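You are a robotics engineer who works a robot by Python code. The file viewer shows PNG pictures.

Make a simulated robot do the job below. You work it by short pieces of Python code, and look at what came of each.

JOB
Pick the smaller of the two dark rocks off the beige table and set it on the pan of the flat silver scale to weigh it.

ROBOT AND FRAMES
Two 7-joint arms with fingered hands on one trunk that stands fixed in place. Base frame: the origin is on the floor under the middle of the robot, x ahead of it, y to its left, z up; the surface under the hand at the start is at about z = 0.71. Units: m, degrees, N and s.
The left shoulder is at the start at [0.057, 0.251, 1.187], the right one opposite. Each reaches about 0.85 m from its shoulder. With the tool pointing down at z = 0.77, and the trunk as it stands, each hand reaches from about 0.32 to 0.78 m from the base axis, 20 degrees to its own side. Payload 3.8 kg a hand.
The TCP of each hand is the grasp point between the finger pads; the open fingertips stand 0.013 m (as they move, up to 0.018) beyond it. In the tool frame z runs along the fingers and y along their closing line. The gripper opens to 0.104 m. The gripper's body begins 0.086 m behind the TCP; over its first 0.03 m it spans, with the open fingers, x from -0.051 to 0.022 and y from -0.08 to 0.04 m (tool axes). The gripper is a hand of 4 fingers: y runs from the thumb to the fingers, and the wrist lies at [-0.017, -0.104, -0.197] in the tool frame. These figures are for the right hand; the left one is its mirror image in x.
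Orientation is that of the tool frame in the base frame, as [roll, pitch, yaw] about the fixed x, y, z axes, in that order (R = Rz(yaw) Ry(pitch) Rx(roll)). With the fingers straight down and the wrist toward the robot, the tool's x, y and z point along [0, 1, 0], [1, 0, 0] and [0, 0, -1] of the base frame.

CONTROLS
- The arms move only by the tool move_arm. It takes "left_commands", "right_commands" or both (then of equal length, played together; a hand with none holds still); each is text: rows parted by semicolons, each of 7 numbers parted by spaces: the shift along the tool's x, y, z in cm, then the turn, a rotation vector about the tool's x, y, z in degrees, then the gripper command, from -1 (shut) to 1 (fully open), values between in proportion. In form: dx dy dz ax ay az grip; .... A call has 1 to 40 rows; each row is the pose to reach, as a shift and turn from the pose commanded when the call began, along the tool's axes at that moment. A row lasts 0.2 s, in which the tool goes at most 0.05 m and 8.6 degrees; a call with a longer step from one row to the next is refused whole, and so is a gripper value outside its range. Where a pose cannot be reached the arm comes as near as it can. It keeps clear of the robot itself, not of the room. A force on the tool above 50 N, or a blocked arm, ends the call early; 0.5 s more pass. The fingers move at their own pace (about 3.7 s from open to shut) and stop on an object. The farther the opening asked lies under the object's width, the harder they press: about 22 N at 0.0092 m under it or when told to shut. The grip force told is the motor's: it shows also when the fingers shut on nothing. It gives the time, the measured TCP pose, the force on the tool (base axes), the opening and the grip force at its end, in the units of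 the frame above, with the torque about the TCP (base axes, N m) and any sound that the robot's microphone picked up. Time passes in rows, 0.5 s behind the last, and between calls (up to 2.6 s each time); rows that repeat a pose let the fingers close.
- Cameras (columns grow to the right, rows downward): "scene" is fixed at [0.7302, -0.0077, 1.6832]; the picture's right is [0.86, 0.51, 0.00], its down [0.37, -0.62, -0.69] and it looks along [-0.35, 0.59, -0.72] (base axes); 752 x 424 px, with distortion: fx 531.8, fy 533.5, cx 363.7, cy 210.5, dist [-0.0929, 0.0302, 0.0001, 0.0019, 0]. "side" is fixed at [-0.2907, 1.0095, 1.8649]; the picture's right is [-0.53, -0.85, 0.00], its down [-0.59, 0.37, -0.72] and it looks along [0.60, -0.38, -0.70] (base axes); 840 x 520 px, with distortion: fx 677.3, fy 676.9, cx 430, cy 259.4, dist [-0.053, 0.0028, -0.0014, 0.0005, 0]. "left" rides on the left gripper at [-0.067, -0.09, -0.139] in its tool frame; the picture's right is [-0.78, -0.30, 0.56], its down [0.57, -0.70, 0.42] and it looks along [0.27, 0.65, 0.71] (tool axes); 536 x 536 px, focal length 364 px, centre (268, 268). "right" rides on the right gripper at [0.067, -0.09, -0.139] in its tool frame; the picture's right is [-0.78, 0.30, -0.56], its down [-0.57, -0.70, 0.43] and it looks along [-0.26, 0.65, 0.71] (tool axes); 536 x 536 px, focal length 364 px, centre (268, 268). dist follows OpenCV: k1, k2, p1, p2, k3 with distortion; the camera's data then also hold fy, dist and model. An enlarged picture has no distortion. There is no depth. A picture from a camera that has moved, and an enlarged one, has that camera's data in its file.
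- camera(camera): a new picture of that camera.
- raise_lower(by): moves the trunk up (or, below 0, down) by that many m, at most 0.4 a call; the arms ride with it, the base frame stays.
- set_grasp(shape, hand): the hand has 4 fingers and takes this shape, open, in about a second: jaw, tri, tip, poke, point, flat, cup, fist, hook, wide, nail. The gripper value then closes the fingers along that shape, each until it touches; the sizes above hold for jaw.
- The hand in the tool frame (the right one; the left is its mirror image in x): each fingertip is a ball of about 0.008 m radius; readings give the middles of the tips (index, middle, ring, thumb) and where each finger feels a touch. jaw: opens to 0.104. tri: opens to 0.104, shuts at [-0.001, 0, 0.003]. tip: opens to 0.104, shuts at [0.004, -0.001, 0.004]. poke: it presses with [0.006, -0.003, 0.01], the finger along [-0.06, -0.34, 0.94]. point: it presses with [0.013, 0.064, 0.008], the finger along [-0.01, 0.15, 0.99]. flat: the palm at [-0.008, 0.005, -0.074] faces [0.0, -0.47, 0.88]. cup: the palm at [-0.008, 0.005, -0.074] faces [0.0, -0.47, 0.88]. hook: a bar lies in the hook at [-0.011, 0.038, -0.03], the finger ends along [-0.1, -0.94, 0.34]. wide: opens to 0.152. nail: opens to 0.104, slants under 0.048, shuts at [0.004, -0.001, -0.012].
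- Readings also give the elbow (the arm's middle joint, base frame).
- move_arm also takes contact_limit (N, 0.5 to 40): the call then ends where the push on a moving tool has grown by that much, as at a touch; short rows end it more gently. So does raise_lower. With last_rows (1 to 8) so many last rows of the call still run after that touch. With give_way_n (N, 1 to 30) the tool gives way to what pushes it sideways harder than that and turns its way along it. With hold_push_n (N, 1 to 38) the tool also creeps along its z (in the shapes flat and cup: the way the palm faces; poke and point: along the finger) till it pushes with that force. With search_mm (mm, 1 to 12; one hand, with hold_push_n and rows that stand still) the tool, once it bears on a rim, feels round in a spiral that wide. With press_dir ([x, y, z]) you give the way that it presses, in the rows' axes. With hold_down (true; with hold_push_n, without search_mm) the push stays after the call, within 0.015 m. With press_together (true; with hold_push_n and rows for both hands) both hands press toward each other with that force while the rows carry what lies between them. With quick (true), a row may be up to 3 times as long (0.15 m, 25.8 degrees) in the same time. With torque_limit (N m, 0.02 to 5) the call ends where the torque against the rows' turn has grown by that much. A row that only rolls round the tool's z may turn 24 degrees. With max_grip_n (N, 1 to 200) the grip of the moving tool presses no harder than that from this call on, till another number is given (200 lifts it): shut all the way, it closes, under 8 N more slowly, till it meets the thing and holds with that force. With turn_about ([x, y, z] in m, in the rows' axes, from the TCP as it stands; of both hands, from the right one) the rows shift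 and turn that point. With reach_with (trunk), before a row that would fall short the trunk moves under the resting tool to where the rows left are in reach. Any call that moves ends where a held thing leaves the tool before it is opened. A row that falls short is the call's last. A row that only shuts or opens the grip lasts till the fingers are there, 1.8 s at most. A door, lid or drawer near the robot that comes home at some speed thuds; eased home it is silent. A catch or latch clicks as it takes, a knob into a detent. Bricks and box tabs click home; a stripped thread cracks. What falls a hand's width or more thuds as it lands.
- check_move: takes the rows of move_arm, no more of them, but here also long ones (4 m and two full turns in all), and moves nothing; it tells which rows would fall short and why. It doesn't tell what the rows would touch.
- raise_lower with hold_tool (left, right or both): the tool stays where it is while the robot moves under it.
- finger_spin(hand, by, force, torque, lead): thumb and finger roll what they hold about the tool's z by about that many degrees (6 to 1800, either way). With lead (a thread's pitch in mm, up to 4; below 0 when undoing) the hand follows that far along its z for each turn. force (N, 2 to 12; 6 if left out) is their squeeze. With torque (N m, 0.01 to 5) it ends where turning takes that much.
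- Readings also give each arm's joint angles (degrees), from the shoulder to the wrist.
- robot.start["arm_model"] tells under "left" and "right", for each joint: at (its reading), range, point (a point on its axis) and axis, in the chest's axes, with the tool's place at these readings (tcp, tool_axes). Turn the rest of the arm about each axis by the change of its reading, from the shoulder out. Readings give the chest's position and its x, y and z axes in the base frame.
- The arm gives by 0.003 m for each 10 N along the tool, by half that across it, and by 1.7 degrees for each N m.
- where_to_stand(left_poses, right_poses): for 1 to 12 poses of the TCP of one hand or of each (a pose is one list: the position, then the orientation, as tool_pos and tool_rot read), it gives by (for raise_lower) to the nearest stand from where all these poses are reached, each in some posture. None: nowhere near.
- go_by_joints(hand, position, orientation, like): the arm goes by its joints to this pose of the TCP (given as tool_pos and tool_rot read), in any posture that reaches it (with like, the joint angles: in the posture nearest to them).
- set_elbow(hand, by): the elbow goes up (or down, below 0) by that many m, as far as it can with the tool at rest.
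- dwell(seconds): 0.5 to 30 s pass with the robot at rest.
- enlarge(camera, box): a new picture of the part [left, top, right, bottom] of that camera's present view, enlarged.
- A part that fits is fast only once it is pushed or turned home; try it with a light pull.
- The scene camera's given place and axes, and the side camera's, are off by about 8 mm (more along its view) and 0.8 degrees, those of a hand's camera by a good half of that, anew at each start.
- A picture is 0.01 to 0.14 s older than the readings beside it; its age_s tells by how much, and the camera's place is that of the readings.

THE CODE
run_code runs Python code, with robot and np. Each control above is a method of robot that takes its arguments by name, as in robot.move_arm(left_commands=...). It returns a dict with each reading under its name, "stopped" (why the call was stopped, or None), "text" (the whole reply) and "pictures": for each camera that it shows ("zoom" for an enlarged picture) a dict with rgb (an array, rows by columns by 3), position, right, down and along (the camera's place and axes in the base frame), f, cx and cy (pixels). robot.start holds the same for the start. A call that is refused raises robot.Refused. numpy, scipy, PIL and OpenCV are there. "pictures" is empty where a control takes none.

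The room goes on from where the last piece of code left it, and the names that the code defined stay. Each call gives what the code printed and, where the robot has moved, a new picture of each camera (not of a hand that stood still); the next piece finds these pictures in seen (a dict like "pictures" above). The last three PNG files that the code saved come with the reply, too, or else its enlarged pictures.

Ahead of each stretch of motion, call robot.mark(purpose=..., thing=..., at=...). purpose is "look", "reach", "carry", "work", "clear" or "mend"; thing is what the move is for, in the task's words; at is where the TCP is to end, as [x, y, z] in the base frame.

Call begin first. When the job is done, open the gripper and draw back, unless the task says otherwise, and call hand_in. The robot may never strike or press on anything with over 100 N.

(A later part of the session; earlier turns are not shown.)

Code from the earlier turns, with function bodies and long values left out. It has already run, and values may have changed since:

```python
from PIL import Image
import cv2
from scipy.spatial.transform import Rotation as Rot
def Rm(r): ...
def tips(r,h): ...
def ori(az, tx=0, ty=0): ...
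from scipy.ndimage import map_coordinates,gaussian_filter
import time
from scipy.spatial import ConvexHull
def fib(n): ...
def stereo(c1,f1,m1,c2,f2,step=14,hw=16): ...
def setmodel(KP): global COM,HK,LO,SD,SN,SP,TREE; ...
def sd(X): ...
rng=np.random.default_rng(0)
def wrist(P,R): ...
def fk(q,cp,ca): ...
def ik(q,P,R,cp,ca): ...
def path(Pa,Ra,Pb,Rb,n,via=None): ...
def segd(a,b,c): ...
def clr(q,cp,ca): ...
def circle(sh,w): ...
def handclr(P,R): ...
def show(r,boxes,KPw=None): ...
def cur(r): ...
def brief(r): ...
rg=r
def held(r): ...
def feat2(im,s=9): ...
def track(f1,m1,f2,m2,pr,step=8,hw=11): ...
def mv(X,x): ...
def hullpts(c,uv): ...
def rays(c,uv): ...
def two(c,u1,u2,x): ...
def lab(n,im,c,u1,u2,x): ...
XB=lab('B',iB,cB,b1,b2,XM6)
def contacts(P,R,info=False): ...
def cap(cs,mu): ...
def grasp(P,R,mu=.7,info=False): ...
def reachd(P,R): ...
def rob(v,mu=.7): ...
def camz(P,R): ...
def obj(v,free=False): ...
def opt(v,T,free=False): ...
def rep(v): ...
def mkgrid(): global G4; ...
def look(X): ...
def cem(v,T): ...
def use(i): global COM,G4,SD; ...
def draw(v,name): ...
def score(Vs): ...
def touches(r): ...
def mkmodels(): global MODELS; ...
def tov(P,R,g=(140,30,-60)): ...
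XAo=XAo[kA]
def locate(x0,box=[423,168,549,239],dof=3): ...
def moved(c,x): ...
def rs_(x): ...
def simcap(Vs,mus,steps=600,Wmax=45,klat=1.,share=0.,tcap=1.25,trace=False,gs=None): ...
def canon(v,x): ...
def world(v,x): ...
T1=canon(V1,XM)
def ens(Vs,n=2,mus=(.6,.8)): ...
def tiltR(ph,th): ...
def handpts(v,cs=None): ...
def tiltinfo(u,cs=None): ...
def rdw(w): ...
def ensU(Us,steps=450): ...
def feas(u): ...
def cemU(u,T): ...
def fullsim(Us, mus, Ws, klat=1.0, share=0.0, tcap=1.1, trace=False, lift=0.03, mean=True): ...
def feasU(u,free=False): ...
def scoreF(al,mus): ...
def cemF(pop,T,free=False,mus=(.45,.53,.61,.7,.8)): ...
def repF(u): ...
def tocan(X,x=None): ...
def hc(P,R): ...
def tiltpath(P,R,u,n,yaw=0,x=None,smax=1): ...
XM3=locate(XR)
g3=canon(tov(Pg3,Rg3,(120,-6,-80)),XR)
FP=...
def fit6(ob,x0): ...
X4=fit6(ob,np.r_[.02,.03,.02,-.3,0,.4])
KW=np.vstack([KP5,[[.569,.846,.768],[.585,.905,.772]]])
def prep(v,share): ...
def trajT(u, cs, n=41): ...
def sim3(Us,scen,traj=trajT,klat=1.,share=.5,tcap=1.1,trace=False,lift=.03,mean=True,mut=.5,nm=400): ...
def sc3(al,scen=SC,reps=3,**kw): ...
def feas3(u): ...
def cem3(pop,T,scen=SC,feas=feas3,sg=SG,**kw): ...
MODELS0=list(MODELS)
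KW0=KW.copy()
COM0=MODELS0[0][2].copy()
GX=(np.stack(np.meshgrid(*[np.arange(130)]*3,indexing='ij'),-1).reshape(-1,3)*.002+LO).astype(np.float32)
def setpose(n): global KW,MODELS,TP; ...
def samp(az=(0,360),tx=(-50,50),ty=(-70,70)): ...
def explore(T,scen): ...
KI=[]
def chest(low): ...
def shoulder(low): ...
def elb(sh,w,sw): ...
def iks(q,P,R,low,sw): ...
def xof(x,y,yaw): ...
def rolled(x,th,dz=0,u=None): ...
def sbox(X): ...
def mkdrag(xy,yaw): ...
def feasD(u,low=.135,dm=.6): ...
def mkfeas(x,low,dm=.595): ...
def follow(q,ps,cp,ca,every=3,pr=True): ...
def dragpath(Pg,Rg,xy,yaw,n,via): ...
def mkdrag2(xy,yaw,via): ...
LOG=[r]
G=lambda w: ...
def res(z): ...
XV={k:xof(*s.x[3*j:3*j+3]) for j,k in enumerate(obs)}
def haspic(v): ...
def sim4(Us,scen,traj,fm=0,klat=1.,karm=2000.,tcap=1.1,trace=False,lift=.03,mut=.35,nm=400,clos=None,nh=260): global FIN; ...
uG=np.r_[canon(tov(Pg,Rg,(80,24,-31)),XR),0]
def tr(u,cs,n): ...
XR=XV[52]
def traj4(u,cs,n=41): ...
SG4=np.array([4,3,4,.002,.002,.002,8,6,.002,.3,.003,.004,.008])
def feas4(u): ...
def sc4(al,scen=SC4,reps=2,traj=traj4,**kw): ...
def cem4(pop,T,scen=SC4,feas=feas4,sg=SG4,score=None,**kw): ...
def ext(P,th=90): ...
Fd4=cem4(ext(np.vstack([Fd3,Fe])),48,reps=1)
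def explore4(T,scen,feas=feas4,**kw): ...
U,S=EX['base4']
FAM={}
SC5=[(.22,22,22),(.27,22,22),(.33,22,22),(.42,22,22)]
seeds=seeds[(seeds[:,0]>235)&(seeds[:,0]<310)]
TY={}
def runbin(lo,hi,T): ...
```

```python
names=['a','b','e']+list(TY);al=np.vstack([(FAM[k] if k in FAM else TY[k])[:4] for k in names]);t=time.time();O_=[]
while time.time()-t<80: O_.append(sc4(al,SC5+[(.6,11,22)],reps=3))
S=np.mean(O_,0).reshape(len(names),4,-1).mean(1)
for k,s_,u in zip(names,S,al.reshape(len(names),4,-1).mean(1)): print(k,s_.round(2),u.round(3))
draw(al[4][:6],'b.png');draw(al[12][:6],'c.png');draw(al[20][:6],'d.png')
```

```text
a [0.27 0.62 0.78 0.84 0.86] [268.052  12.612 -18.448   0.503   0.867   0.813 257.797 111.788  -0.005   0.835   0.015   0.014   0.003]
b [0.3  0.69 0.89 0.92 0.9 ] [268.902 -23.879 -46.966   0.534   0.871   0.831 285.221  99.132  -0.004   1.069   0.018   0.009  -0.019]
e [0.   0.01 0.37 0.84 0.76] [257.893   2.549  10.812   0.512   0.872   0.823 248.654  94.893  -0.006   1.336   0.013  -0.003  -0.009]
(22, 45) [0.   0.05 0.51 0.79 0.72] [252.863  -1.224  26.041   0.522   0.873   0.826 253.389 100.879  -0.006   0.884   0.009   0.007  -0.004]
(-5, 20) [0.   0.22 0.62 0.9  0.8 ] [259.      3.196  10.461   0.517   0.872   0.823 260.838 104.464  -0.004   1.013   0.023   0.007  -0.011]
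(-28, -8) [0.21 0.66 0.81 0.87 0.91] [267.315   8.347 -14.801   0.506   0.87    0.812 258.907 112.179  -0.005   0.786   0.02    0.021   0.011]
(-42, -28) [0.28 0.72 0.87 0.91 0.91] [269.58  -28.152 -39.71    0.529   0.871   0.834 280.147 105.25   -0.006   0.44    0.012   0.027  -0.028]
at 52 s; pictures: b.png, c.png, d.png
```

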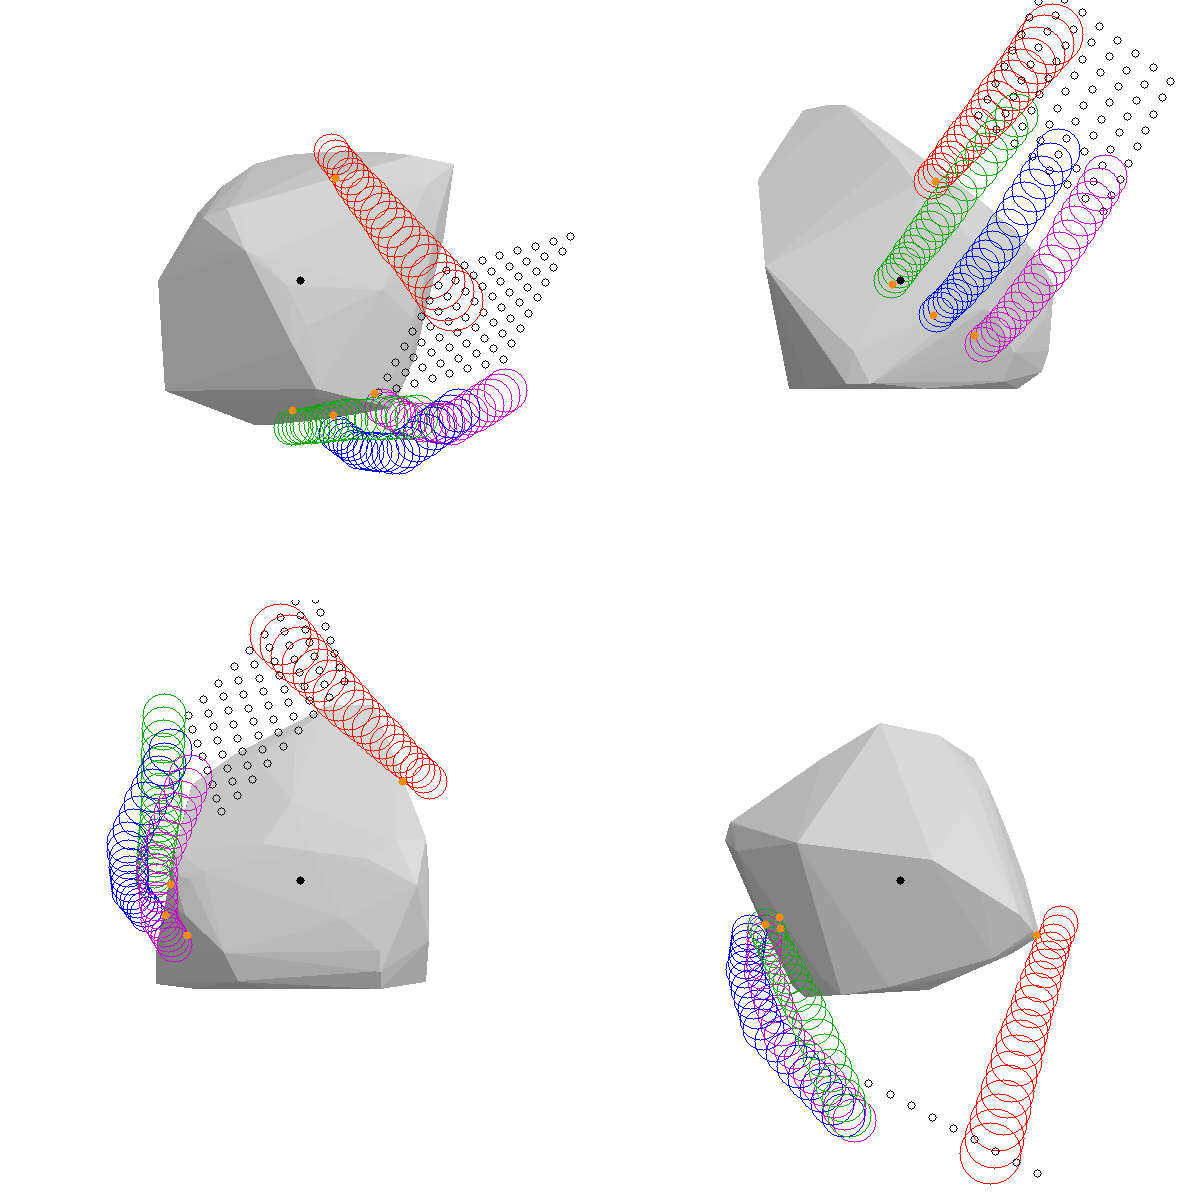

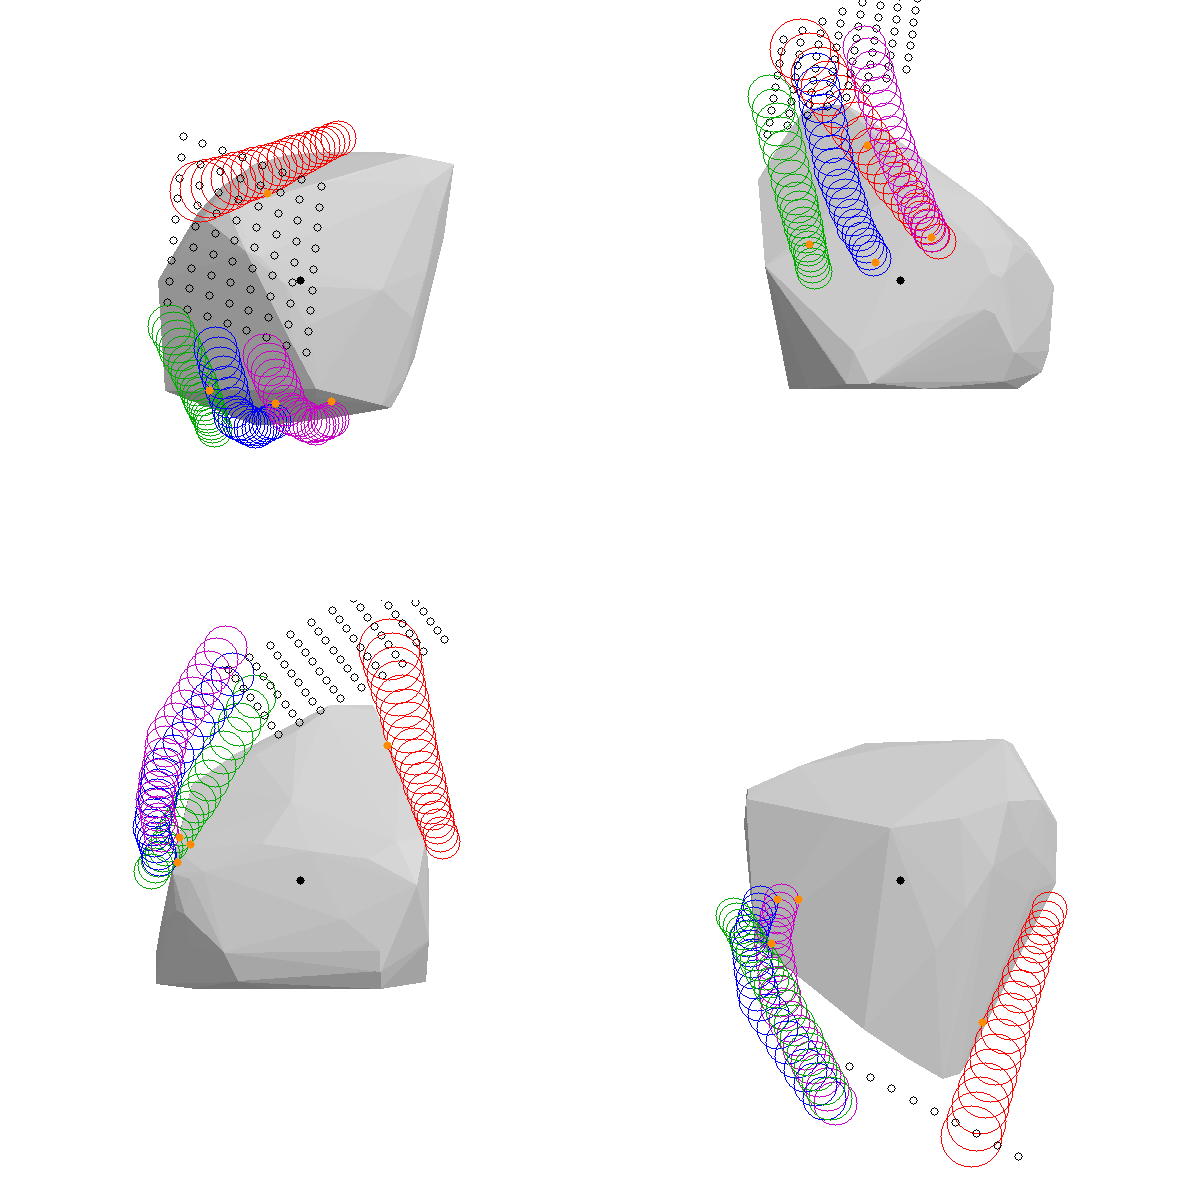

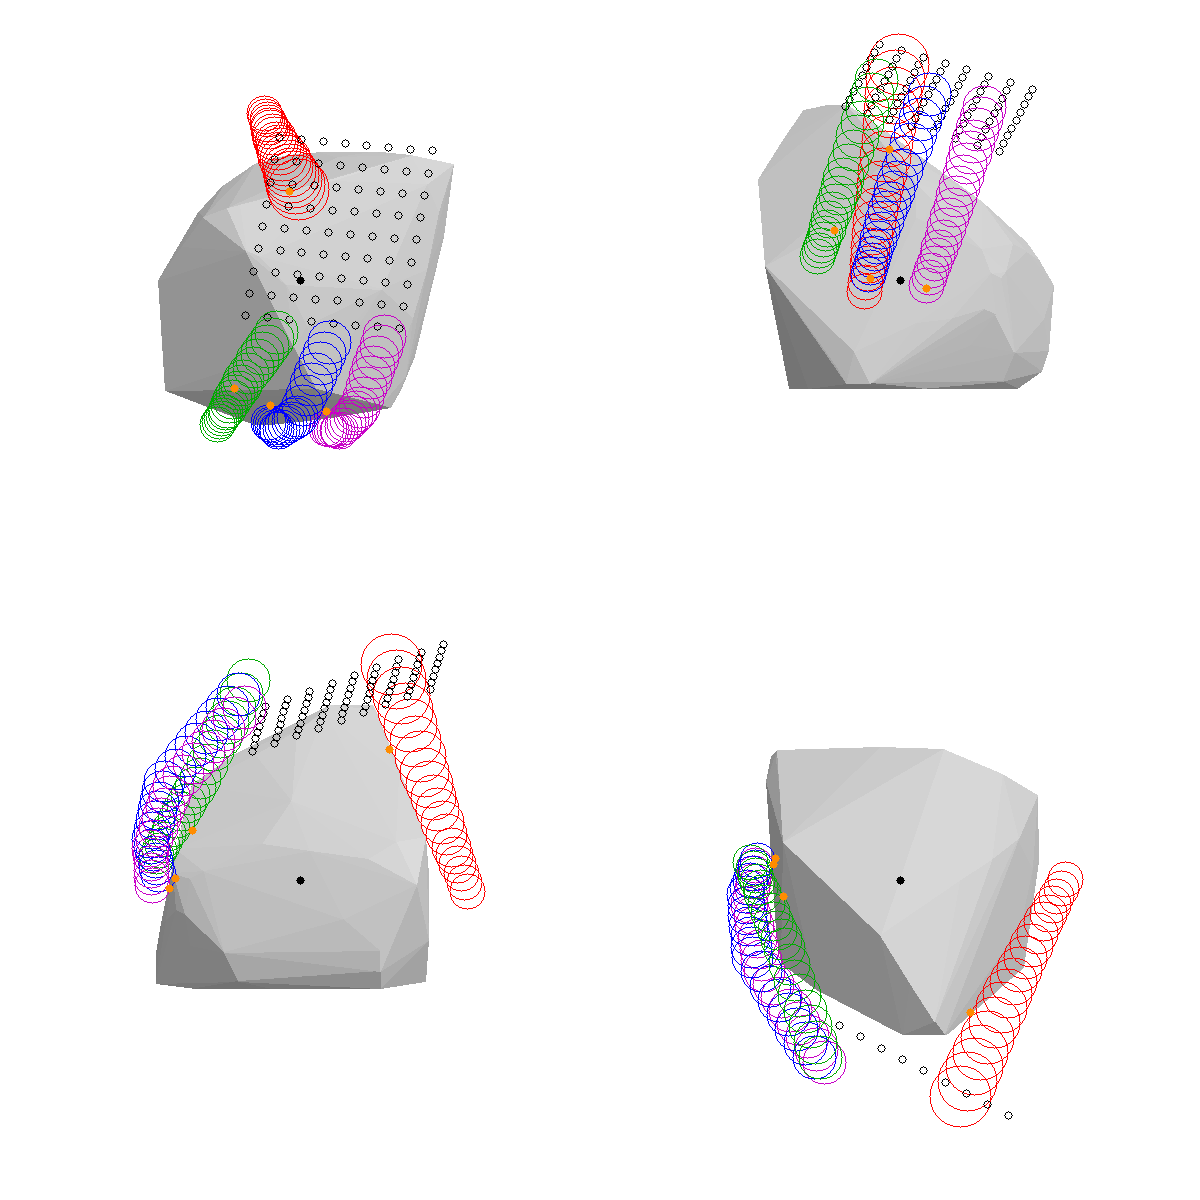

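```python
for rr_,k in zip(LOG,(36,50,52)):
    X=tocan(tips(rr_,'left'),XV[k]);print(k,X.round(3).tolist())
    for mi in range(5): use(mi);print('   ',mi,(sd(X)*1000).round())
for mi in range(5): use(mi);print(mi,np.percentile(sd(XAo)*1000,[5,25,50,75,95]).round(1),(SD<0).sum()*8e-6)
use(0)
def traj5(u,cs,n=41):
    T,pp=traj4(u,cs,n);s=np.linspace(0,1,n);return Rot.from_rotvec(np.outer(s*np.radians(u[13]),[0,0,1])).as_matrix()@T,pp
def scoop(u,x,n,dz=0):
    T,pp=traj5(u,None,n);Y=Rot.from_rotvec(x[3:]).as_matrix()
    return [(np.r_[mv(COM,x)[:2],.765+dz]+Y@(p+t@(u[3:6]-COM)),Y@t@ori(*u[:3])) for t,p in zip(T,pp)]
def mkf5(x,low=.135,dm=.603):
    sh=shoulder(low)
    def f(u):
        v=world(u[:6],x)
        if np.linalg.norm(wrist(v[3:],ori(*v[:3]))-sh)>dm or abs(u[13])>50 or abs(u[12])>.06 or not feas4(u): return False
        return max(np.linalg.norm(wrist(*p)-sh) for p in scoop(u,x,6))<dm
    return f
SG5=np.r_[SG4,5]
f5=mkf5(XR);t=time.time();b=[]
while time.time()-t<25 and len(b)<900:
    v=samp(az=(235,300),tx=(-30,30),ty=(15,75))
    if v is None or (v[3:]-COM)@ori(*v[:3])[:,2]<-.04: continue
    u=np.r_[v,v[0]+rng.normal()*10,rng.uniform(95,110),-.005,rng.uniform(.5,1.1),.012,.008,rng.normal()*.01,rng.uniform(-30,0)]
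    if f5(u): b.append(u)
b=np.array(b);S=np.vstack([sim4(b[i:i+150],[(.4,22,22)],traj5,0,lift=.04) for i in range(0,len(b),150)])[:,0];i=np.argsort(S);print(len(b),(S<20).sum());print(np.c_[b[i[:10],:8],S[i[:10]]].round(3))
Ee=cem4(b[i[:20]],55,SC5,f5,SG5,reps=1,traj=traj5)
```

```text
36 [[0.552, 0.877, 0.853], [0.552, 0.905, 0.852], [0.539, 0.924, 0.842], [0.487, 0.82, 0.811]]
    0 [4. 5. 7. 2.]
    1 [4. 5. 7. 2.]
    2 [3. 4. 6. 4.]
    3 [4. 6. 7. 4.]
    4 [4. 4. 7. 4.]
50 [[0.545, 0.854, 0.853], [0.549, 0.888, 0.855], [0.539, 0.918, 0.855], [0.514, 0.825, 0.832]]
    0 [ 2.  4.  5. -0.]
    1 [ 2.  4.  5. -1.]
    2 [2. 3. 3. 1.]
    3 [1. 5. 6. 0.]
    4 [ 2.  4.  4. -1.]
52 [[0.564, 0.869, 0.87], [0.548, 0.877, 0.858], [0.543, 0.904, 0.857], [0.518, 0.825, 0.836]]
    0 [25.  5.  3. -0.]
    1 [25.  5.  3. -1.]
    2 [23.  4.  3.  1.]
    3 [25.  5.  4. -0.]
    4 [26.  5.  3. -1.]
0 [-4.5 -1.4 -0.2  1.2  3.5] 0.821576
1 [-4.6 -1.5 -0.1  1.2  3.3] 0.816112
2 [-4.4 -1.4 -0.3  0.9  4.1] 0.8226399999999999
3 [-4.  -1.3  0.   1.4  4. ] 0.801816
4 [-4.5 -1.8 -0.1  1.6  3.9] 0.8049919999999999
900 7
[[258.988 -10.872  35.214   0.521   0.88    0.831 250.724  99.339   4.161]
 [257.109 -12.775  40.965   0.518   0.875   0.83  252.643 105.341   7.505]
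 [264.19   -4.171  31.723   0.517   0.877   0.816 267.186  95.69    9.351]
 [245.338 -26.011  58.24    0.508   0.859   0.822 240.186  98.852  11.174]
 [247.953 -10.064  43.548   0.523   0.875   0.834 250.301  96.889  12.475]
 [257.886  -9.559  35.371   0.519   0.87    0.825 263.372 102.521  14.01 ]
 [263.87   -0.88   44.977   0.529   0.873   0.821 257.744  97.288  18.539]
 [256.387  -7.213  42.404   0.52    0.888   0.841 244.438 104.746  24.415]
 [249.038 -20.477  42.235   0.51    0.865   0.828 240.736 105.317  28.859]
 [268.257  -2.032  46.31    0.525   0.883   0.832 264.664 108.301  39.655]]
[262.5845  -8.5434  31.8666   0.5184   0.8781   0.8333 258.4966 107.0758  -0.0049   0.6352   0.0221   0.0163  -0.0146 -18.1854] [0.   0.   0.86 0.92]
at 52 s; pictures: none, as the robot has not moved
```

```python
allp=np.vstack([XAo,XB]);d=sd(allp)*1000
ims=[]
for ex_,ey_,sel in (([1,0,0],[0,0,1],allp[:,1]<.87),([1,0,0],[0,1,0],allp[:,2]>.7),([1,0,0],[0,0,1],allp[:,1]>=.87)):
    im=np.full((560,560,3),255,np.uint8);f=lambda X:np.round(np.c_[(np.atleast_2d(X)-COM)@ex_*3600+270,340-(np.atleast_2d(X)-COM)@ey_*3600]).astype(np.int32)
    for s_ in ConvexHull(KW).simplices: cv2.polylines(im,[f(KW[s_])],True,(200,200,200),1)
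    for p,e in zip(f(allp[sel]),d[sel]): cv2.circle(im,tuple(map(int,p)),4,(int(np.clip(128+30*e,0,255)),int(np.clip(200-40*abs(e),0,255)),int(np.clip(128-30*e,0,255))),-1)
    ims.append(im)
Image.fromarray(np.hstack(ims)).save('a.png')
for k in ['A','B','C','D','E','F','I','Z1','Z2','Gt','It','Ht','Y1','Y2','Ln','An','Bn']:
    v=globals()[k];print(k,v.get('cam'),v['rgb'].shape,np.round(v['position'],3),round(v['f']))
print({k:list(globals()[k]) for k in ('o1','o2','ref')})
ks=['A','B','C','D','E','F','I','Z1','Z2','Gt','It','Ht','Y1','Y2','Ln','An','Bn'];L=[globals()[k]['rgb'] for k in ks]
for k in ('o1','o2'):
    for c_,v in globals()[k].items(): L.append(v['rgb']);ks.append(k+c_)
L=[cv2.putText(cv2.resize((255*(a/255.)**.65).astype(np.uint8),(300,230)),k,(5,25),0,.8,(255,0,0),2) for a,k in zip(L,ks)];L+=[L[0]*0]*(-len(L)%6)
Image.fromarray(np.vstack([np.hstack(L[i:i+6]) for i in range(0,len(L),6)])).save('b.png');print(KW.round(3).tolist())
```

```text
A scene (421, 752, 3) [ 0.73  -0.008  1.683] 3126
B side (519, 840, 3) [-0.291  1.01   1.865] 3996
C left (536, 536, 3) [0.254 0.376 1.189] 1574
D scene (421, 752, 3) [ 0.73  -0.008  1.683] 1843
E side (519, 840, 3) [-0.291  1.01   1.865] 2907
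F left (536, 536, 3) [0.254 0.376 1.189] 813
I side (519, 840, 3) [-0.291  1.01   1.865] 3274
Z1 scene (421, 752, 3) [ 0.73  -0.008  1.683] 1386
Z2 side (519, 840, 3) [-0.291  1.01   1.865] 1807
Gt scene (421, 752, 3) [-0.444  0.381 -0.627] 2227
It side (519, 840, 3) [-0.992 -0.792 -0.783] 3274
Ht side (519, 840, 3) [ 0.57  -0.638 -0.82 ] 3185
Y1 scene (421, 752, 3) [ 0.73  -0.008  1.683] 1840
Y2 side (519, 840, 3) [-0.291  1.01   1.865] 2444
Ln left (536, 536, 3) [0.436 0.786 0.953] 519
An scene (421, 752, 3) [ 0.724 -0.002  1.682] 2608
Bn side (519, 840, 3) [-0.293  1.014  1.872] 3830
{'o1': ['scene', 'side', 'left'], 'o2': ['scene', 'side', 'left'], 'ref': ['scene', 'side', 'left']}
[[0.486, 0.898, 0.881], [0.496, 0.902, 0.883], [0.501, 0.903, 0.881], [0.509, 0.882, 0.88], [0.52, 0.87, 0.872], [0.529, 0.853, 0.862], [0.533, 0.835, 0.853], [0.537, 0.826, 0.844], [0.546, 0.826, 0.838], [0.564, 0.819, 0.813], [0.56, 0.82, 0.823], [0.533, 0.823, 0.836], [0.533, 0.814, 0.792], [0.514, 0.812, 0.767], [0.507, 0.812, 0.78], [0.47, 0.826, 0.816], [0.467, 0.872, 0.852], [0.477, 0.886, 0.868], [0.47, 0.858, 0.83], [0.539, 0.913, 0.854], [0.572, 0.924, 0.828], [0.59, 0.92, 0.808], [0.579, 0.912, 0.826], [0.56, 0.868, 0.843], [0.567, 0.835, 0.821], [0.573, 0.856, 0.825], [0.579, 0.876, 0.822], [0.584, 0.9, 0.819], [0.569, 0.831, 0.794], [0.577, 0.86, 0.799], [0.586, 0.89, 0.794], [0.574, 0.84, 0.78], [0.588, 0.905, 0.781], [0.581, 0.882, 0.778], [0.559, 0.822, 0.798], [0.555, 0.826, 0.783], [0.538, 0.816, 0.784], [0.568, 0.843, 0.775], [0.56, 0.86, 0.765], [0.575, 0.905, 0.765], [0.521, 0.924, 0.768], [0.499, 0.91, 0.767], [0.48, 0.886, 0.765], [0.488, 0.859, 0.765], [0.507, 0.92, 0.792], [0.494, 0.911, 0.806], [0.484, 0.9, 0.82], [0.476, 0.884, 0.821], [0.478, 0.882, 0.793], [0.476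, 0.855, 0.801], [0.56, 0.925, 0.785], [0.535, 0.925, 0.795], [0.535, 0.828, 0.765], [0.494, 0.821, 0.79], [0.561, 0.82, 0.798], [0.566, 0.824, 0.796], [0.547, 0.816, 0.794], [0.533, 0.827, 0.85], [0.556, 0.925, 0.813], [0.542, 0.923, 0.819], [0.524, 0.844, 0.862], [0.5, 0.816, 0.774], [0.496, 0.82, 0.783], [0.504, 0.815, 0.767], [0.57, 0.832, 0.814], [0.568, 0.826, 0.811], [0.504, 0.884, 0.883], [0.569, 0.846, 0.768], [0.585, 0.905, 0.772]]
at 52 s; pictures: a.png, b.png
```

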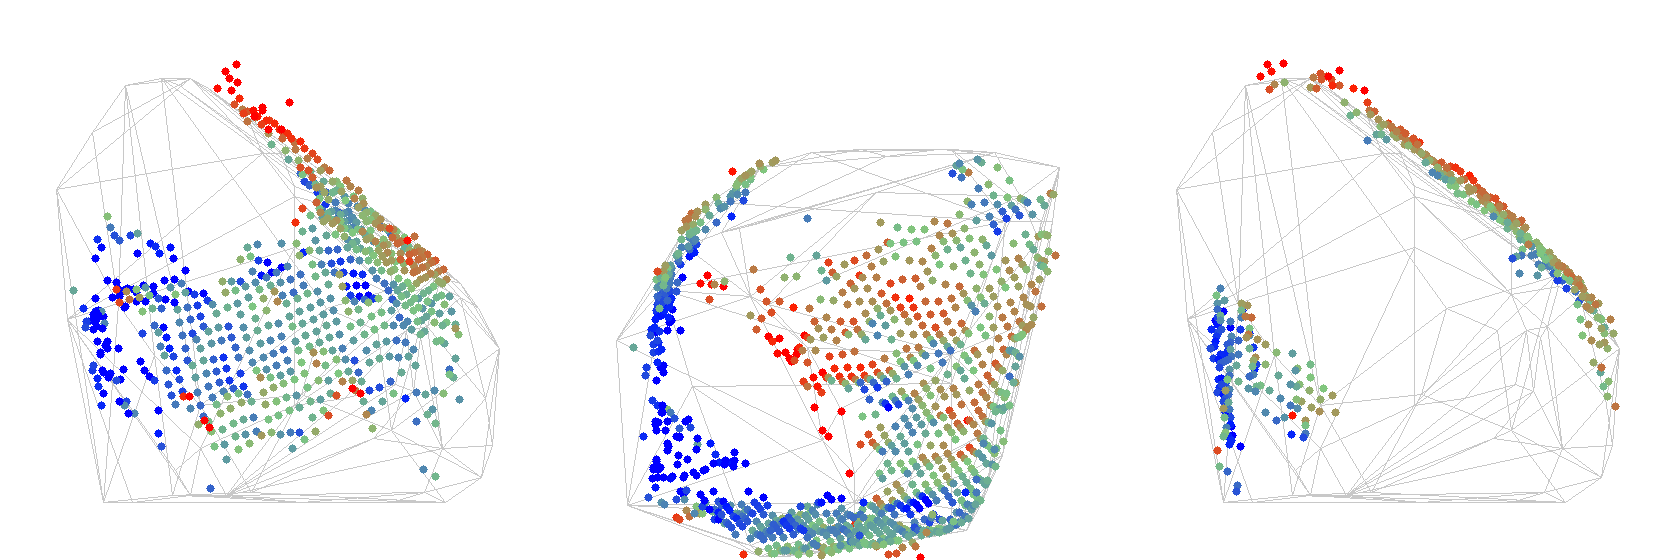

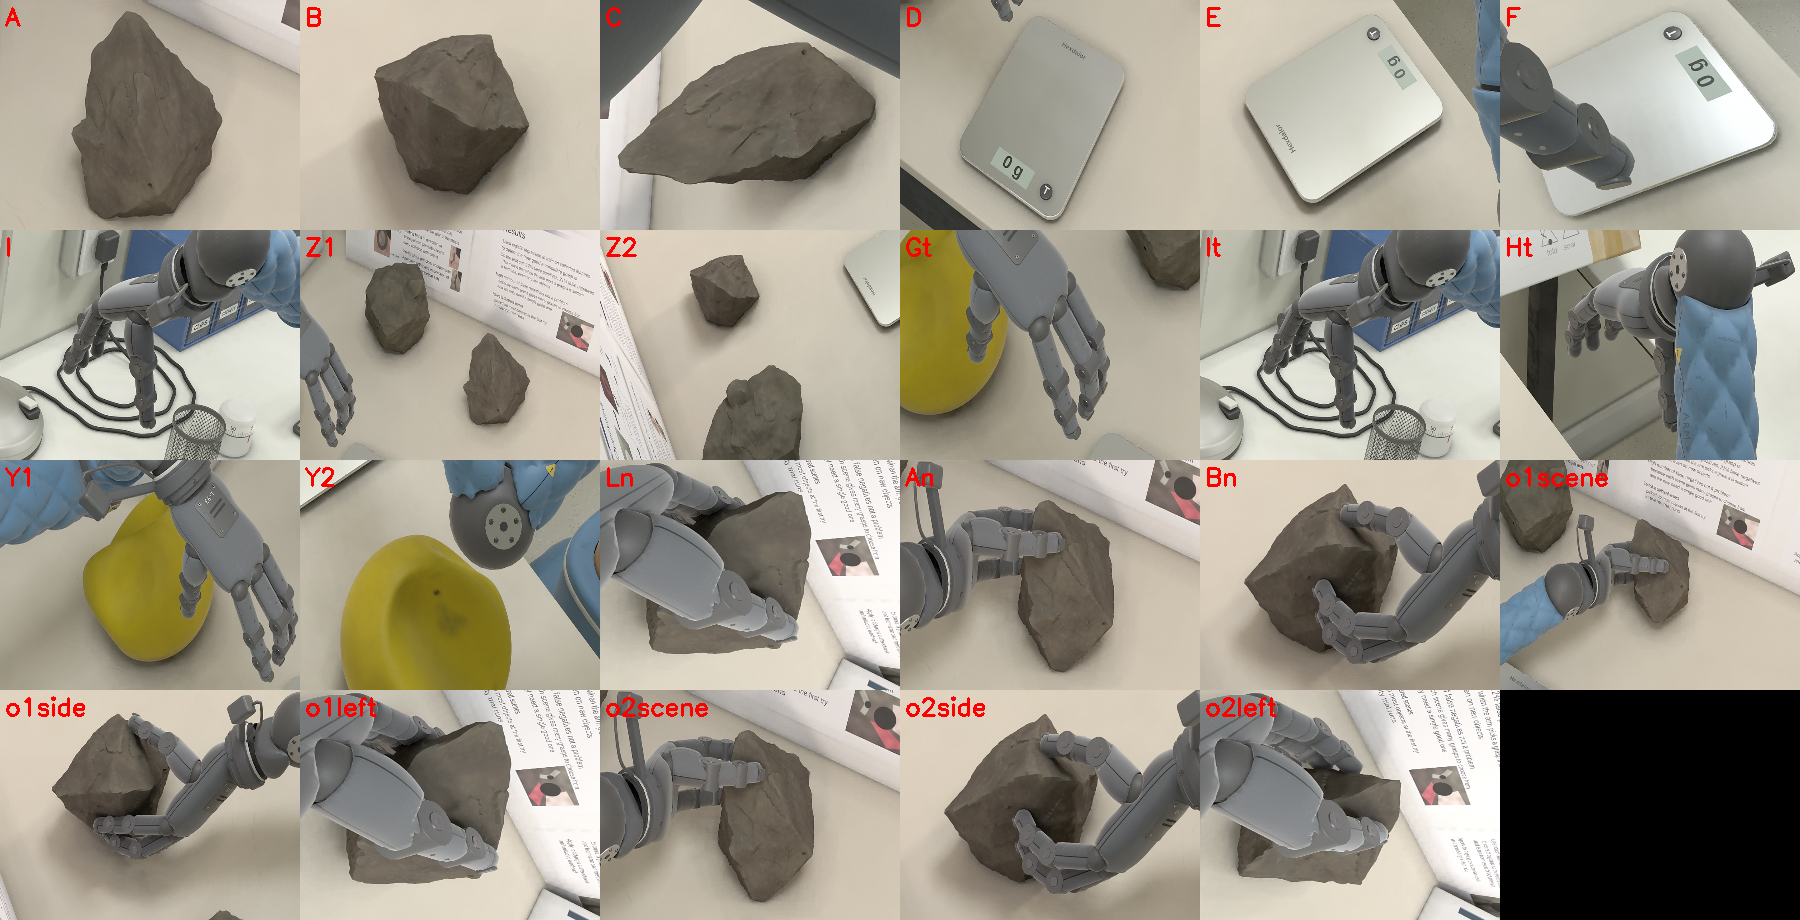

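```python
MOLD=list(MODELS0);use(0)
Tt=np.vstack([tocan(tips(rr_,'left'),XV[k]) for rr_,k in zip(LOG,(36,50,52))]);Tr=np.tile([.0063,.0063,.0063,.007],3);kk=np.arange(12)!=8
d0,n0=look(np.vstack([allp,Tt[kk]]));Ps=np.vstack([allp,Tt[kk]])-n0*d0[:,None];rs=np.r_[d0[:len(allp)]-.0007,d0[len(allp):]-Tr[kk]];wt=np.r_[np.ones(len(allp)),np.full(11,20)]
rs=np.clip(rs,-.007,.002)
S0,G0,_=MOLD[0];sub=GX.reshape(130,130,130,3)[::2,::2,::2].reshape(-1,3);dg,ng=look(sub);near=np.abs(dg)<.03;Q=(sub-ng*dg[:,None])[near]
from scipy.spatial.distance import cdist
cor=np.zeros(len(sub));tmp=[]
for i in range(0,len(Q),10000):
    Kk_=np.exp(-cdist(Q[i:i+10000],Ps,'sqeuclidean')/(2*.007**2))*wt;tmp.append((Kk_@rs-.001*.3)/(Kk_.sum(1)+.3))
cor[near]=np.concatenate(tmp);cor=map_coordinates(cor.reshape(65,65,65),((GX-LO)/.004).T,order=1,mode='nearest').reshape(130,130,130)
NEW=[]
for j,(a,dc) in enumerate(zip((1,1.3,.7,1,.4),([.001,.001,-.001],[.001,0,-.004],[-.002,0,-.002],[.004,.002,0],[.002,0,.002]))):
    nz=gaussian_filter(rng.normal(size=(33,33,33)),1.2);nz=map_coordinates(nz/nz.std()*(.0012 if j else 0),((GX-LO)/.0081).T,order=2,mode='nearest').reshape(130,130,130)
    S=(S0-a*cor+nz).astype(np.float32);NEW.append((S,np.stack([S,*np.gradient(S,.002)],-1).reshape(-1,4),COM0+dc))
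print(GX[(NEW[0][0]<0).ravel()].mean(0,dtype=float),(NEW[0][0]<0).sum()*8e-6)
NEW[0]=(NEW[0][0],NEW[0][1],COM0);MODELS0=NEW;KW0=np.vstack([KW0,[FP['right'],[.552,.926,.77]]]);KI=KI+[69,70];setpose(None);del MOLD
pad=lambda P:np.c_[P,np.zeros(len(P))] if P.shape[1]==13 else P
POP={'a':pad(TY[-28,-8]),'b':pad(FAM['b']),'b2':pad(TY[-42,-28]),'e':pad(TY[22,45]),'Ee':Ee,'Fd':pad(Fd4)}
def table(POP,T=50,scen=SC5+[(.6,11,22)]):
    al=np.vstack([p[:4] for p in POP.values()]);t=time.time();O_=[]
    while time.time()-t<T: O_.append(sc4(al,scen,reps=3,traj=traj5))
    for k,s_,u in zip(POP,np.mean(O_,0).reshape(len(POP),4,-1).mean(1),al.reshape(len(POP),4,-1).mean(1)): print(k,s_.round(2),u.round(3))
table(POP)
sc=[(m,22,22) for m in (.25,.35,.45,.55,.7)];XR=XV[36];sim4([uG],sc,tr,0,karm=1400,lift=0,mut=.3,clos=1,nh=130);XR=XV[52]
for i,s_ in enumerate(sc): print(s_[0],(FIN['tr'][i]*1000).round(),(FIN['x'][i]*1000).round(),Rot.from_matrix(FIN['Rr'][i]).as_rotvec(degrees=True).round(),FIN['F'][i].round(),FIN['ff'][i].round())
```

```text
[0.5278 0.873  0.8109] 0.749112
a [0.11 0.43 0.78 0.9  0.94] [267.315   8.347 -14.801   0.506   0.87    0.812 258.907 112.179  -0.005   0.786   0.02    0.021   0.011   0.   ]
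b [0.46 0.72 0.84 0.91 0.92] [268.902 -23.879 -46.966   0.534   0.871   0.831 285.221  99.132  -0.004   1.069   0.018   0.009  -0.019   0.   ]
b2 [0.31 0.66 0.87 0.93 0.92] [269.58  -28.152 -39.71    0.529   0.871   0.834 280.147 105.25   -0.006   0.44    0.012   0.027  -0.028   0.   ]
e [0.   0.05 0.28 0.7  0.69] [252.863  -1.224  26.041   0.522   0.873   0.826 253.389 100.879  -0.006   0.884   0.009   0.007  -0.004   0.   ]
Ee [0.   0.   0.15 0.76 0.9 ] [263.42   -8.435  29.958   0.518   0.879   0.833 261.215 106.675  -0.005   0.507   0.023   0.015  -0.014 -17.011]
Fd [0.   0.01 0.11 0.47 0.57] [170.271 -46.212  -7.953   0.521   0.875   0.834 173.692 108.403  -0.005   0.839   0.013   0.01    0.003   0.   ]
0.25 [27. 27. 11.  0.] [ -1.  11. -13.] [ 2. -1. -8.] [ 5. 11. 17.] [ 7.  7.  7. 15.]
0.35 [26. 24. 10.  1.] [ -1.  10. -12.] [ 2. -1. -7.] [ 4. 10. 16.] [ 8.  7.  7. 15.]
0.45 [25. 22.  9.  1.] [ -1.  10. -11.] [ 2. -1. -7.] [ 4. 10. 15.] [10.  7.  7. 15.]
0.55 [24. 20.  9.  1.] [ -1.   9. -10.] [ 2. -1. -7.] [ 3. 10. 13.] [11.  7.  7. 14.]
0.7 [19. 10.  5.  1.] [ 1.  7. -7.] [ 2. -1. -2.] [3. 8. 9.] [18.  7.  9. 13.]
at 52 s; pictures: none, as the robot has not moved
```

```python
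f5=mkf5(XR);t=time.time();b=[]
while time.time()-t<55 and len(b)<4000:
    v=samp(tx=(-65,40),ty=(-90,90))
    if v is None or (v[3:]-COM)@ori(*v[:3])[:,2]<-.04: continue
    u=np.r_[v,v[0]+rng.normal()*12,rng.uniform(95,112),-.005,rng.uniform(.5,1.1),.012,.008,rng.normal()*.01,rng.uniform(-30,30)]
    if f5(u): b.append(u)
b=np.array(b);S=np.vstack([sim4(b[i:i+150],[(.45,22,21)],traj5,0,lift=.04) for i in range(0,len(b),150)])[:,0];i=np.argsort(S);print(len(b),(S<20).sum());print(np.c_[b[i[:25],:8],S[i[:25]]].round(3));B5=b[i]
```

```text
1716 85
[[265.938 -11.861  28.628   0.513   0.886   0.826 261.614  97.825   1.618]
 [132.126 -43.754 -10.128   0.52    0.875   0.831 144.018 105.202   2.811]
 [ 86.48   -4.623 -74.026   0.539   0.879   0.83  104.282  95.676   3.221]
 [ 94.083  -9.22  -53.776   0.529   0.875   0.838  98.948 102.582   3.256]
 [ 84.884  -9.573 -76.935   0.539   0.887   0.829  93.441 103.186   3.425]
 [ 82.824  -4.531 -84.185   0.538   0.883   0.832  81.337 111.749   3.958]
 [ 79.585  -9.175 -76.414   0.537   0.886   0.831  78.895 106.989   4.046]
 [ 93.424  -7.163 -44.973   0.532   0.881   0.838 101.442 107.975   4.22 ]
 [ 83.368   0.274 -77.049   0.54    0.877   0.823  74.691 110.606   4.686]
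 [ 90.455  -4.183 -75.956   0.538   0.876   0.83  102.898 101.023   4.974]
 [228.598 -25.6    45.735   0.515   0.864   0.831 237.841 104.644   5.07 ]
 [ 92.603  -2.533 -72.75    0.537   0.883   0.826  91.693 101.014   5.079]
 [266.922  -7.09   33.501   0.515   0.884   0.82  269.885 105.569   5.143]
 [101.599  -6.186 -81.82    0.537   0.885   0.83  102.083  99.159   5.208]
 [ 80.237 -12.617 -73.231   0.537   0.869   0.832  75.31  106.694   5.382]
 [145.274 -39.349 -30.84    0.514   0.876   0.836 159.011 108.151   5.735]
 [ 77.378 -11.478 -64.33    0.525   0.865   0.831  89.152 110.599   5.79 ]
 [226.938 -32.292  40.813   0.518   0.875   0.821 223.42   95.255   5.888]
 [227.069 -29.816  52.768   0.529   0.874   0.827 234.915  97.331   6.024]
 [134.999 -41.838 -23.645   0.525   0.878   0.834 145.275 107.509   6.502]
 [ 74.639 -13.205 -72.883   0.531   0.859   0.831  74.159 108.219   6.543]
 [ 81.86  -17.085 -48.389   0.519   0.868   0.826 102.024  98.027   6.704]
 [ 81.235  -0.189 -54.881   0.534   0.883   0.835  83.176 108.745   7.019]
 [261.097 -23.176  65.845   0.52    0.863   0.826 248.587 103.337   7.157]
 [251.495 -26.108  69.573   0.508   0.854   0.82  243.261 106.852   7.182]]
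at 52 s; pictures: none, as the robot has not moved
```

```python
SC6=[(.27,22,21),(.33,22,21),(.4,22,21),(.5,13,21)]
Ee=cem4(np.vstack([Ee,B5[:20][(B5[:20,0]>230)&(B5[:20,2]<50)]]),100,SC6,f5,SG5,reps=2,traj=traj5);print(Ee.round(3))
```

```text
[266.1347  -9.6282  29.0021   0.5176   0.8853   0.8261 257.4515 112.5973  -0.0074   0.7803   0.0196   0.0237   0.0041 -24.9817] [0.43 0.91 0.93 0.96]
[[266.377  -9.14   27.909   0.518   0.885   0.826 258.093 114.31   -0.008   0.849   0.019   0.023   0.001 -25.12 ]
 [265.626 -10.119  28.861   0.517   0.886   0.827 255.56  112.701  -0.007   0.746   0.019   0.023   0.01  -27.718]
 [265.195  -8.516  29.892   0.518   0.885   0.827 259.796 114.275  -0.008   0.745   0.02    0.024   0.002 -22.787]
 [266.873 -10.493  28.499   0.518   0.885   0.826 257.998 111.582  -0.008   0.891   0.02    0.023  -0.001 -25.694]
 [265.087  -8.67   28.061   0.518   0.885   0.826 260.258 111.374  -0.005   0.649   0.018   0.027   0.008 -19.447]
 [267.65  -10.831  30.791   0.517   0.886   0.825 253.003 111.341  -0.008   0.802   0.021   0.022   0.005 -29.124]]
at 52 s; pictures: none, as the robot has not moved
```

```python
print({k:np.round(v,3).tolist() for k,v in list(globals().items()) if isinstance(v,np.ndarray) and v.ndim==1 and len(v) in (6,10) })
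print(rg['text'][:700])
k=(B5[:60,0]<110);Gk=cem4(B5[:60][k],55,SC6,f5,SG5,reps=2,traj=traj5)
k=(B5[:80,0]>110)&(B5[:80,0]<200);Gl=cem4(B5[:80][k],40,SC6,f5,SG5,reps=2,traj=traj5)
```

```text
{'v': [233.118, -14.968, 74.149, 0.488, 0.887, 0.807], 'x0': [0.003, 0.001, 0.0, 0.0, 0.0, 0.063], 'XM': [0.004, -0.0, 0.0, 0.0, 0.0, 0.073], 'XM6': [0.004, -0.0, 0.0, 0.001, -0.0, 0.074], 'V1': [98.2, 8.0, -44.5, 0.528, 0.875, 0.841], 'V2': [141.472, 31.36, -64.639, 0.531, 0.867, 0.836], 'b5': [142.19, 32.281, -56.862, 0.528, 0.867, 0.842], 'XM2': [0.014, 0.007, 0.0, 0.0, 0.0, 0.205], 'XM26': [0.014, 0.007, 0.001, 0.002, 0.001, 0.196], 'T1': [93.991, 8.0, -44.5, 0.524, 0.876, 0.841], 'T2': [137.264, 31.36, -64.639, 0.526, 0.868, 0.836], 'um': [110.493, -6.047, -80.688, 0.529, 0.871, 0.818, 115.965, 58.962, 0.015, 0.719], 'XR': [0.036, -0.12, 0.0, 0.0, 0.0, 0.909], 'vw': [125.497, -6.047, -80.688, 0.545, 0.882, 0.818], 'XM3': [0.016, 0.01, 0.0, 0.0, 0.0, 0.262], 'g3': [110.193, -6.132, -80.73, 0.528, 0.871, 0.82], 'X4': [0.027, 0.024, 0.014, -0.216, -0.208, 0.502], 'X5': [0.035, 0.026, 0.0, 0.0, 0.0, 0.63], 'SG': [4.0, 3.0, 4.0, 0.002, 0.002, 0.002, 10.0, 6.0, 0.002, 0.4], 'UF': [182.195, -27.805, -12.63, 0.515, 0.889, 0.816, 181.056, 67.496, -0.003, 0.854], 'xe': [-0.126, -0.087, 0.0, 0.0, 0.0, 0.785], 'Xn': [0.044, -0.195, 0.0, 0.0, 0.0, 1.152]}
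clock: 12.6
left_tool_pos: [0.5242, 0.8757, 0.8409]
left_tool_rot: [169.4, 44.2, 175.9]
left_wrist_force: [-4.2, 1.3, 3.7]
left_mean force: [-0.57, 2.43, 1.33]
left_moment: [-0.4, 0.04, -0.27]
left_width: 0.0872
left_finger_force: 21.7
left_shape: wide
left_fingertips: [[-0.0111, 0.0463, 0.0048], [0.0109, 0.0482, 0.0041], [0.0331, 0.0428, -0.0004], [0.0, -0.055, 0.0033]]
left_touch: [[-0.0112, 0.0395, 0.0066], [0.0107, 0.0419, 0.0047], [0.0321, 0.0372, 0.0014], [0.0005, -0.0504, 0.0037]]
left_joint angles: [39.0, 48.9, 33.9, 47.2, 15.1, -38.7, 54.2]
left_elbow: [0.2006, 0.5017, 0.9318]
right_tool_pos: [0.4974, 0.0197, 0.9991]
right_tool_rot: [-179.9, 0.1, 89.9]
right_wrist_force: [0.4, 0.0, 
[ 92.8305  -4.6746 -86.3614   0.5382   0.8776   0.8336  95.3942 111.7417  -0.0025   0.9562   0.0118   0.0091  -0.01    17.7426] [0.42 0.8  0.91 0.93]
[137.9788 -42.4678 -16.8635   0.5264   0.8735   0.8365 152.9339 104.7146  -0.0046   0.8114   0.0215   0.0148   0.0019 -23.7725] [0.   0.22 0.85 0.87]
at 52 s; pictures: none, as the robot has not moved
```

```python
X=tips(rg,'left');print(X.round(3),(sd(X)*1000).round(1))
Rr_=Rm([-92.3,55.8,-56.9]);X=tocan(np.array([.5271,.8979,.8495])+np.array([[-0.0092,0.025,0.0025],[0.0112,0.0443,0.0052],[0.0355,0.0573,0.0002],[-0.0012,-0.0328,0.0027]])@Rr_.T,XV[36]);print(X.round(3),(sd(X)*1000).round(1));XC37=X
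u3=np.r_[g3,116,29.5,.0075,.7,.03,0,0,0]
sc=[(m,22,21) for m in (.3,.4,.5,.6,.7,.85,1)]
for mi in (0,2):
  use(mi)
  for nh in (120,500):
    sim4([u3],sc,traj5,0,karm=1400,lift=0,mut=.3,clos=1,nm=250,nh=nh);print('model',mi,'hold',nh)
    for i,s_ in enumerate(sc): print('  ',s_[0],(FIN['tr'][i]*1000).round(),(FIN['x'][i]*1000).round(),Rot.from_matrix(FIN['R'][i]).as_rotvec(degrees=True).round(),FIN['F'][i].round(),FIN['ff'][i].round())
print('seen',(Rot.from_rotvec(XM3[3:]).inv()*Rot.from_rotvec(X4[3:])).as_rotvec(degrees=True))
use(0);sim4([np.r_[T1,90,0,0,0,.03,0,0,0]],sc,traj5,0,karm=1400,lift=.03,mut=.3,clos=1,nm=100,nh=200)
for i,s_ in enumerate(sc): print('  ',s_[0],(FIN['x'][i]*1000).round(),Rot.from_matrix(FIN['R'][i]).as_rotvec(degrees=True).round(),FIN['F'][i].round())
table({'b':POP['b'],'Ee':Ee,'Gk':Gk,'Gl':Gl},45);draw(Gk[0][:6],'a.png');draw(Ee[0][:6],'b.png')
```

```text
[[0.533 0.922 0.851]
 [0.516 0.925 0.837]
 [0.498 0.92  0.824]
 [0.53  0.822 0.831]] [ 8.7 10.1  7.8  3.6]
[[0.5   0.917 0.843]
 [0.502 0.921 0.815]
 [0.497 0.918 0.788]
 [0.501 0.864 0.869]] [7.5 6.7 6.7 1.3]
model 0 hold 120
   0.3 [24. 28. 18. 14.] [ 37.  14. -33.] [-1.  0. 21.] [-8. -2.  4.] [11.  0.  5.  6.]
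   0.4 [23. 26. 13.  7.] [ 32.  14. -30.] [-2. -0. 24.] [-6. -4.  2.] [12.  0.  4.  6.]
   0.5 [18. 21.  4. -1.] [ 18.   8. -18.] [-13.  -2.  18.] [-2. -1. -3.] [22.  4.  8. 10.]
   0.6 [ 4.  2. -0. -1.] [ 2.  2. -3.] [-25. -11.   2.] [-2.  3. -9.] [22.  9. 11. 12.]
   0.7 [ 3.  1.  0. -1.] [ 1.  1. -2.] [-26. -12.   0.] [-2.  3. -9.] [22. 11. 10. 11.]
   0.85 [ 3.  1. -0. -1.] [ 1.  1. -2.] [-26. -12.   0.] [-2.  3. -9.] [22. 11. 10. 11.]
   1 [ 3.  1. -0. -1.] [ 0.  1. -2.] [-26. -12.   0.] [-2.  3. -9.] [22. 11. 10. 11.]
model 0 hold 500
   0.3 [26. 30. 29. 27.] [ 46.  14. -35.] [-1.  0. 19.] [-7. -1.  4.] [8. 0. 2. 7.]
   0.4 [24. 30. 27. 24.] [ 44.  13. -35.] [-1. -0. 22.] [-8. -0.  4.] [10.  0.  5.  7.]
   0.5 [17. 23.  4. -0.] [ 19.   7. -18.] [-13.  -2.  18.] [-3. -1. -4.] [23.  7.  7.  9.]
   0.6 [ 4.  2. -0. -1.] [ 2.  2. -3.] [-25. -11.   2.] [-2.  3. -9.] [22.  9. 11. 12.]
   0.7 [ 3.  1.  0. -1.] [ 1.  1. -2.] [-26. -12.   1.] [-2.  3. -9.] [22. 11. 11. 11.]
   0.85 [ 3.  1. -0. -1.] [ 1.  1. -2.] [-26. -12.   1.] [-2.  3. -9.] [22. 11. 11. 11.]
   1 [ 3.  1. -0. -1.] [ 1.  1. -2.] [-26. -12.   1.] [-2.  3. -9.] [22. 11. 11. 11.]
model 2 hold 120
   0.3 [24. 28. 19. 11.] [ 35.  13. -32.] [-2. -0. 21.] [-7. -2.  3.] [11.  0.  5.  7.]
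   0.4 [22. 26. 15.  7.] [ 31.  12. -30.] [-3. -1. 23.] [-6. -3.  2.] [13.  0.  6.  7.]
   0.5 [17. 21.  5. -0.] [ 19.   7. -18.] [-13.  -2.  20.] [-2. -3. -6.] [18.  2.  7. 10.]
   0.6 [ 4.  5.  1. -0.] [ 3.  1. -4.] [-24. -10.   3.] [ -2.   5. -11.] [23. 10. 12. 13.]
   0.7 [ 4.  6.  1. -0.] [ 3.  1. -4.] [-24. -10.   3.] [ -4.   9. -18.] [19. 13. 13. 14.]
   0.85 [3. 9. 2. 0.] [ 4.  1. -5.] [-22. -10.   5.] [ 2. -6.  9.] [31.  8.  9.  9.]
   1 [3. 7. 2. 0.] [ 4.  0. -3.] [-24.  -9.   3.] [ -6.  12. -28.] [16. 17. 15. 14.]
model 2 hold 500
   0.3 [26. 30. 30. 27.] [ 46.  15. -35.] [-1. -0. 19.] [-7. -2.  4.] [7. 0. 0. 7.]
   0.4 [22. 30. 21. 11.] [ 35.  11. -32.] [-2. -0. 23.] [-7. -2.  2.] [14.  0.  7.  7.]
   0.5 [22. 30. 16.  8.] [ 32.  12. -29.] [-4. -1. 25.] [-6. -2.  0.] [14.  0.  7.  7.]
   0.6 [ 4.  5.  1. -0.] [ 4.  2. -4.] [-24. -10.   3.] [-2.  3. -9.] [24.  9. 12. 13.]
   0.7 [ 4.  6.  1. -0.] [ 4.  1. -4.] [-24. -10.   3.] [ -2.   4. -10.] [23. 11. 12. 13.]
   0.85 [3. 9. 2. 0.] [ 5.  1. -4.] [-23. -10.   5.] [-2.  1. -9.] [25. 12. 11. 11.]
   1 [3. 8. 2. 0.] [ 4.  1. -4.] [-24.  -9.   3.] [ -2.   5. -12.] [23. 12. 13. 12.]
seen [-13.7203 -10.125   13.8658]
   0.3 [ 15.  -1. -35.] [ 0.  1. 13.] [-6. -0.  6.]
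   0.4 [ 15.  -0. -33.] [ 0.  1. 13.] [-6. -1.  4.]
   0.5 [ 16.   2. -31.] [ 0.  1. 15.] [-5. -1.  2.]
   0.6 [ 16.   3. -29.] [ 0.  0. 16.] [-4. -1. -1.]
   0.7 [ 11.   5. -23.] [-0.  0. 13.] [ -2.  -1. -11.]
   0.85 [  6.   6. -18.] [ 1.  6. 11.] [ -2.  -1. -13.]
   1 [  5.   6. -15.] [ 4.  6. 11.] [  1.  -2. -12.]
b [0.42 0.66 0.81 0.92 0.9 ] [268.902 -23.879 -46.966   0.534   0.871   0.831 285.221  99.132  -0.004   1.069   0.018   0.009  -0.019   0.   ]
Ee [0.   0.16 0.53 0.86 0.89] [266.018  -9.567  28.79    0.518   0.885   0.826 257.862 113.217  -0.008   0.808   0.02    0.023   0.003 -25.33 ]
Gk [0.04 0.28 0.63 0.85 0.91] [ 92.794  -4.759 -86.349   0.538   0.878   0.834  95.306 111.746  -0.002   0.944   0.012   0.009  -0.01   18.045]
Gl [0.   0.08 0.34 0.76 0.88] [138.005 -42.377 -16.615   0.526   0.873   0.837 153.171 105.017  -0.005   0.815   0.022   0.015   0.002 -24.009]
at 52 s; pictures: a.png, b.png
```

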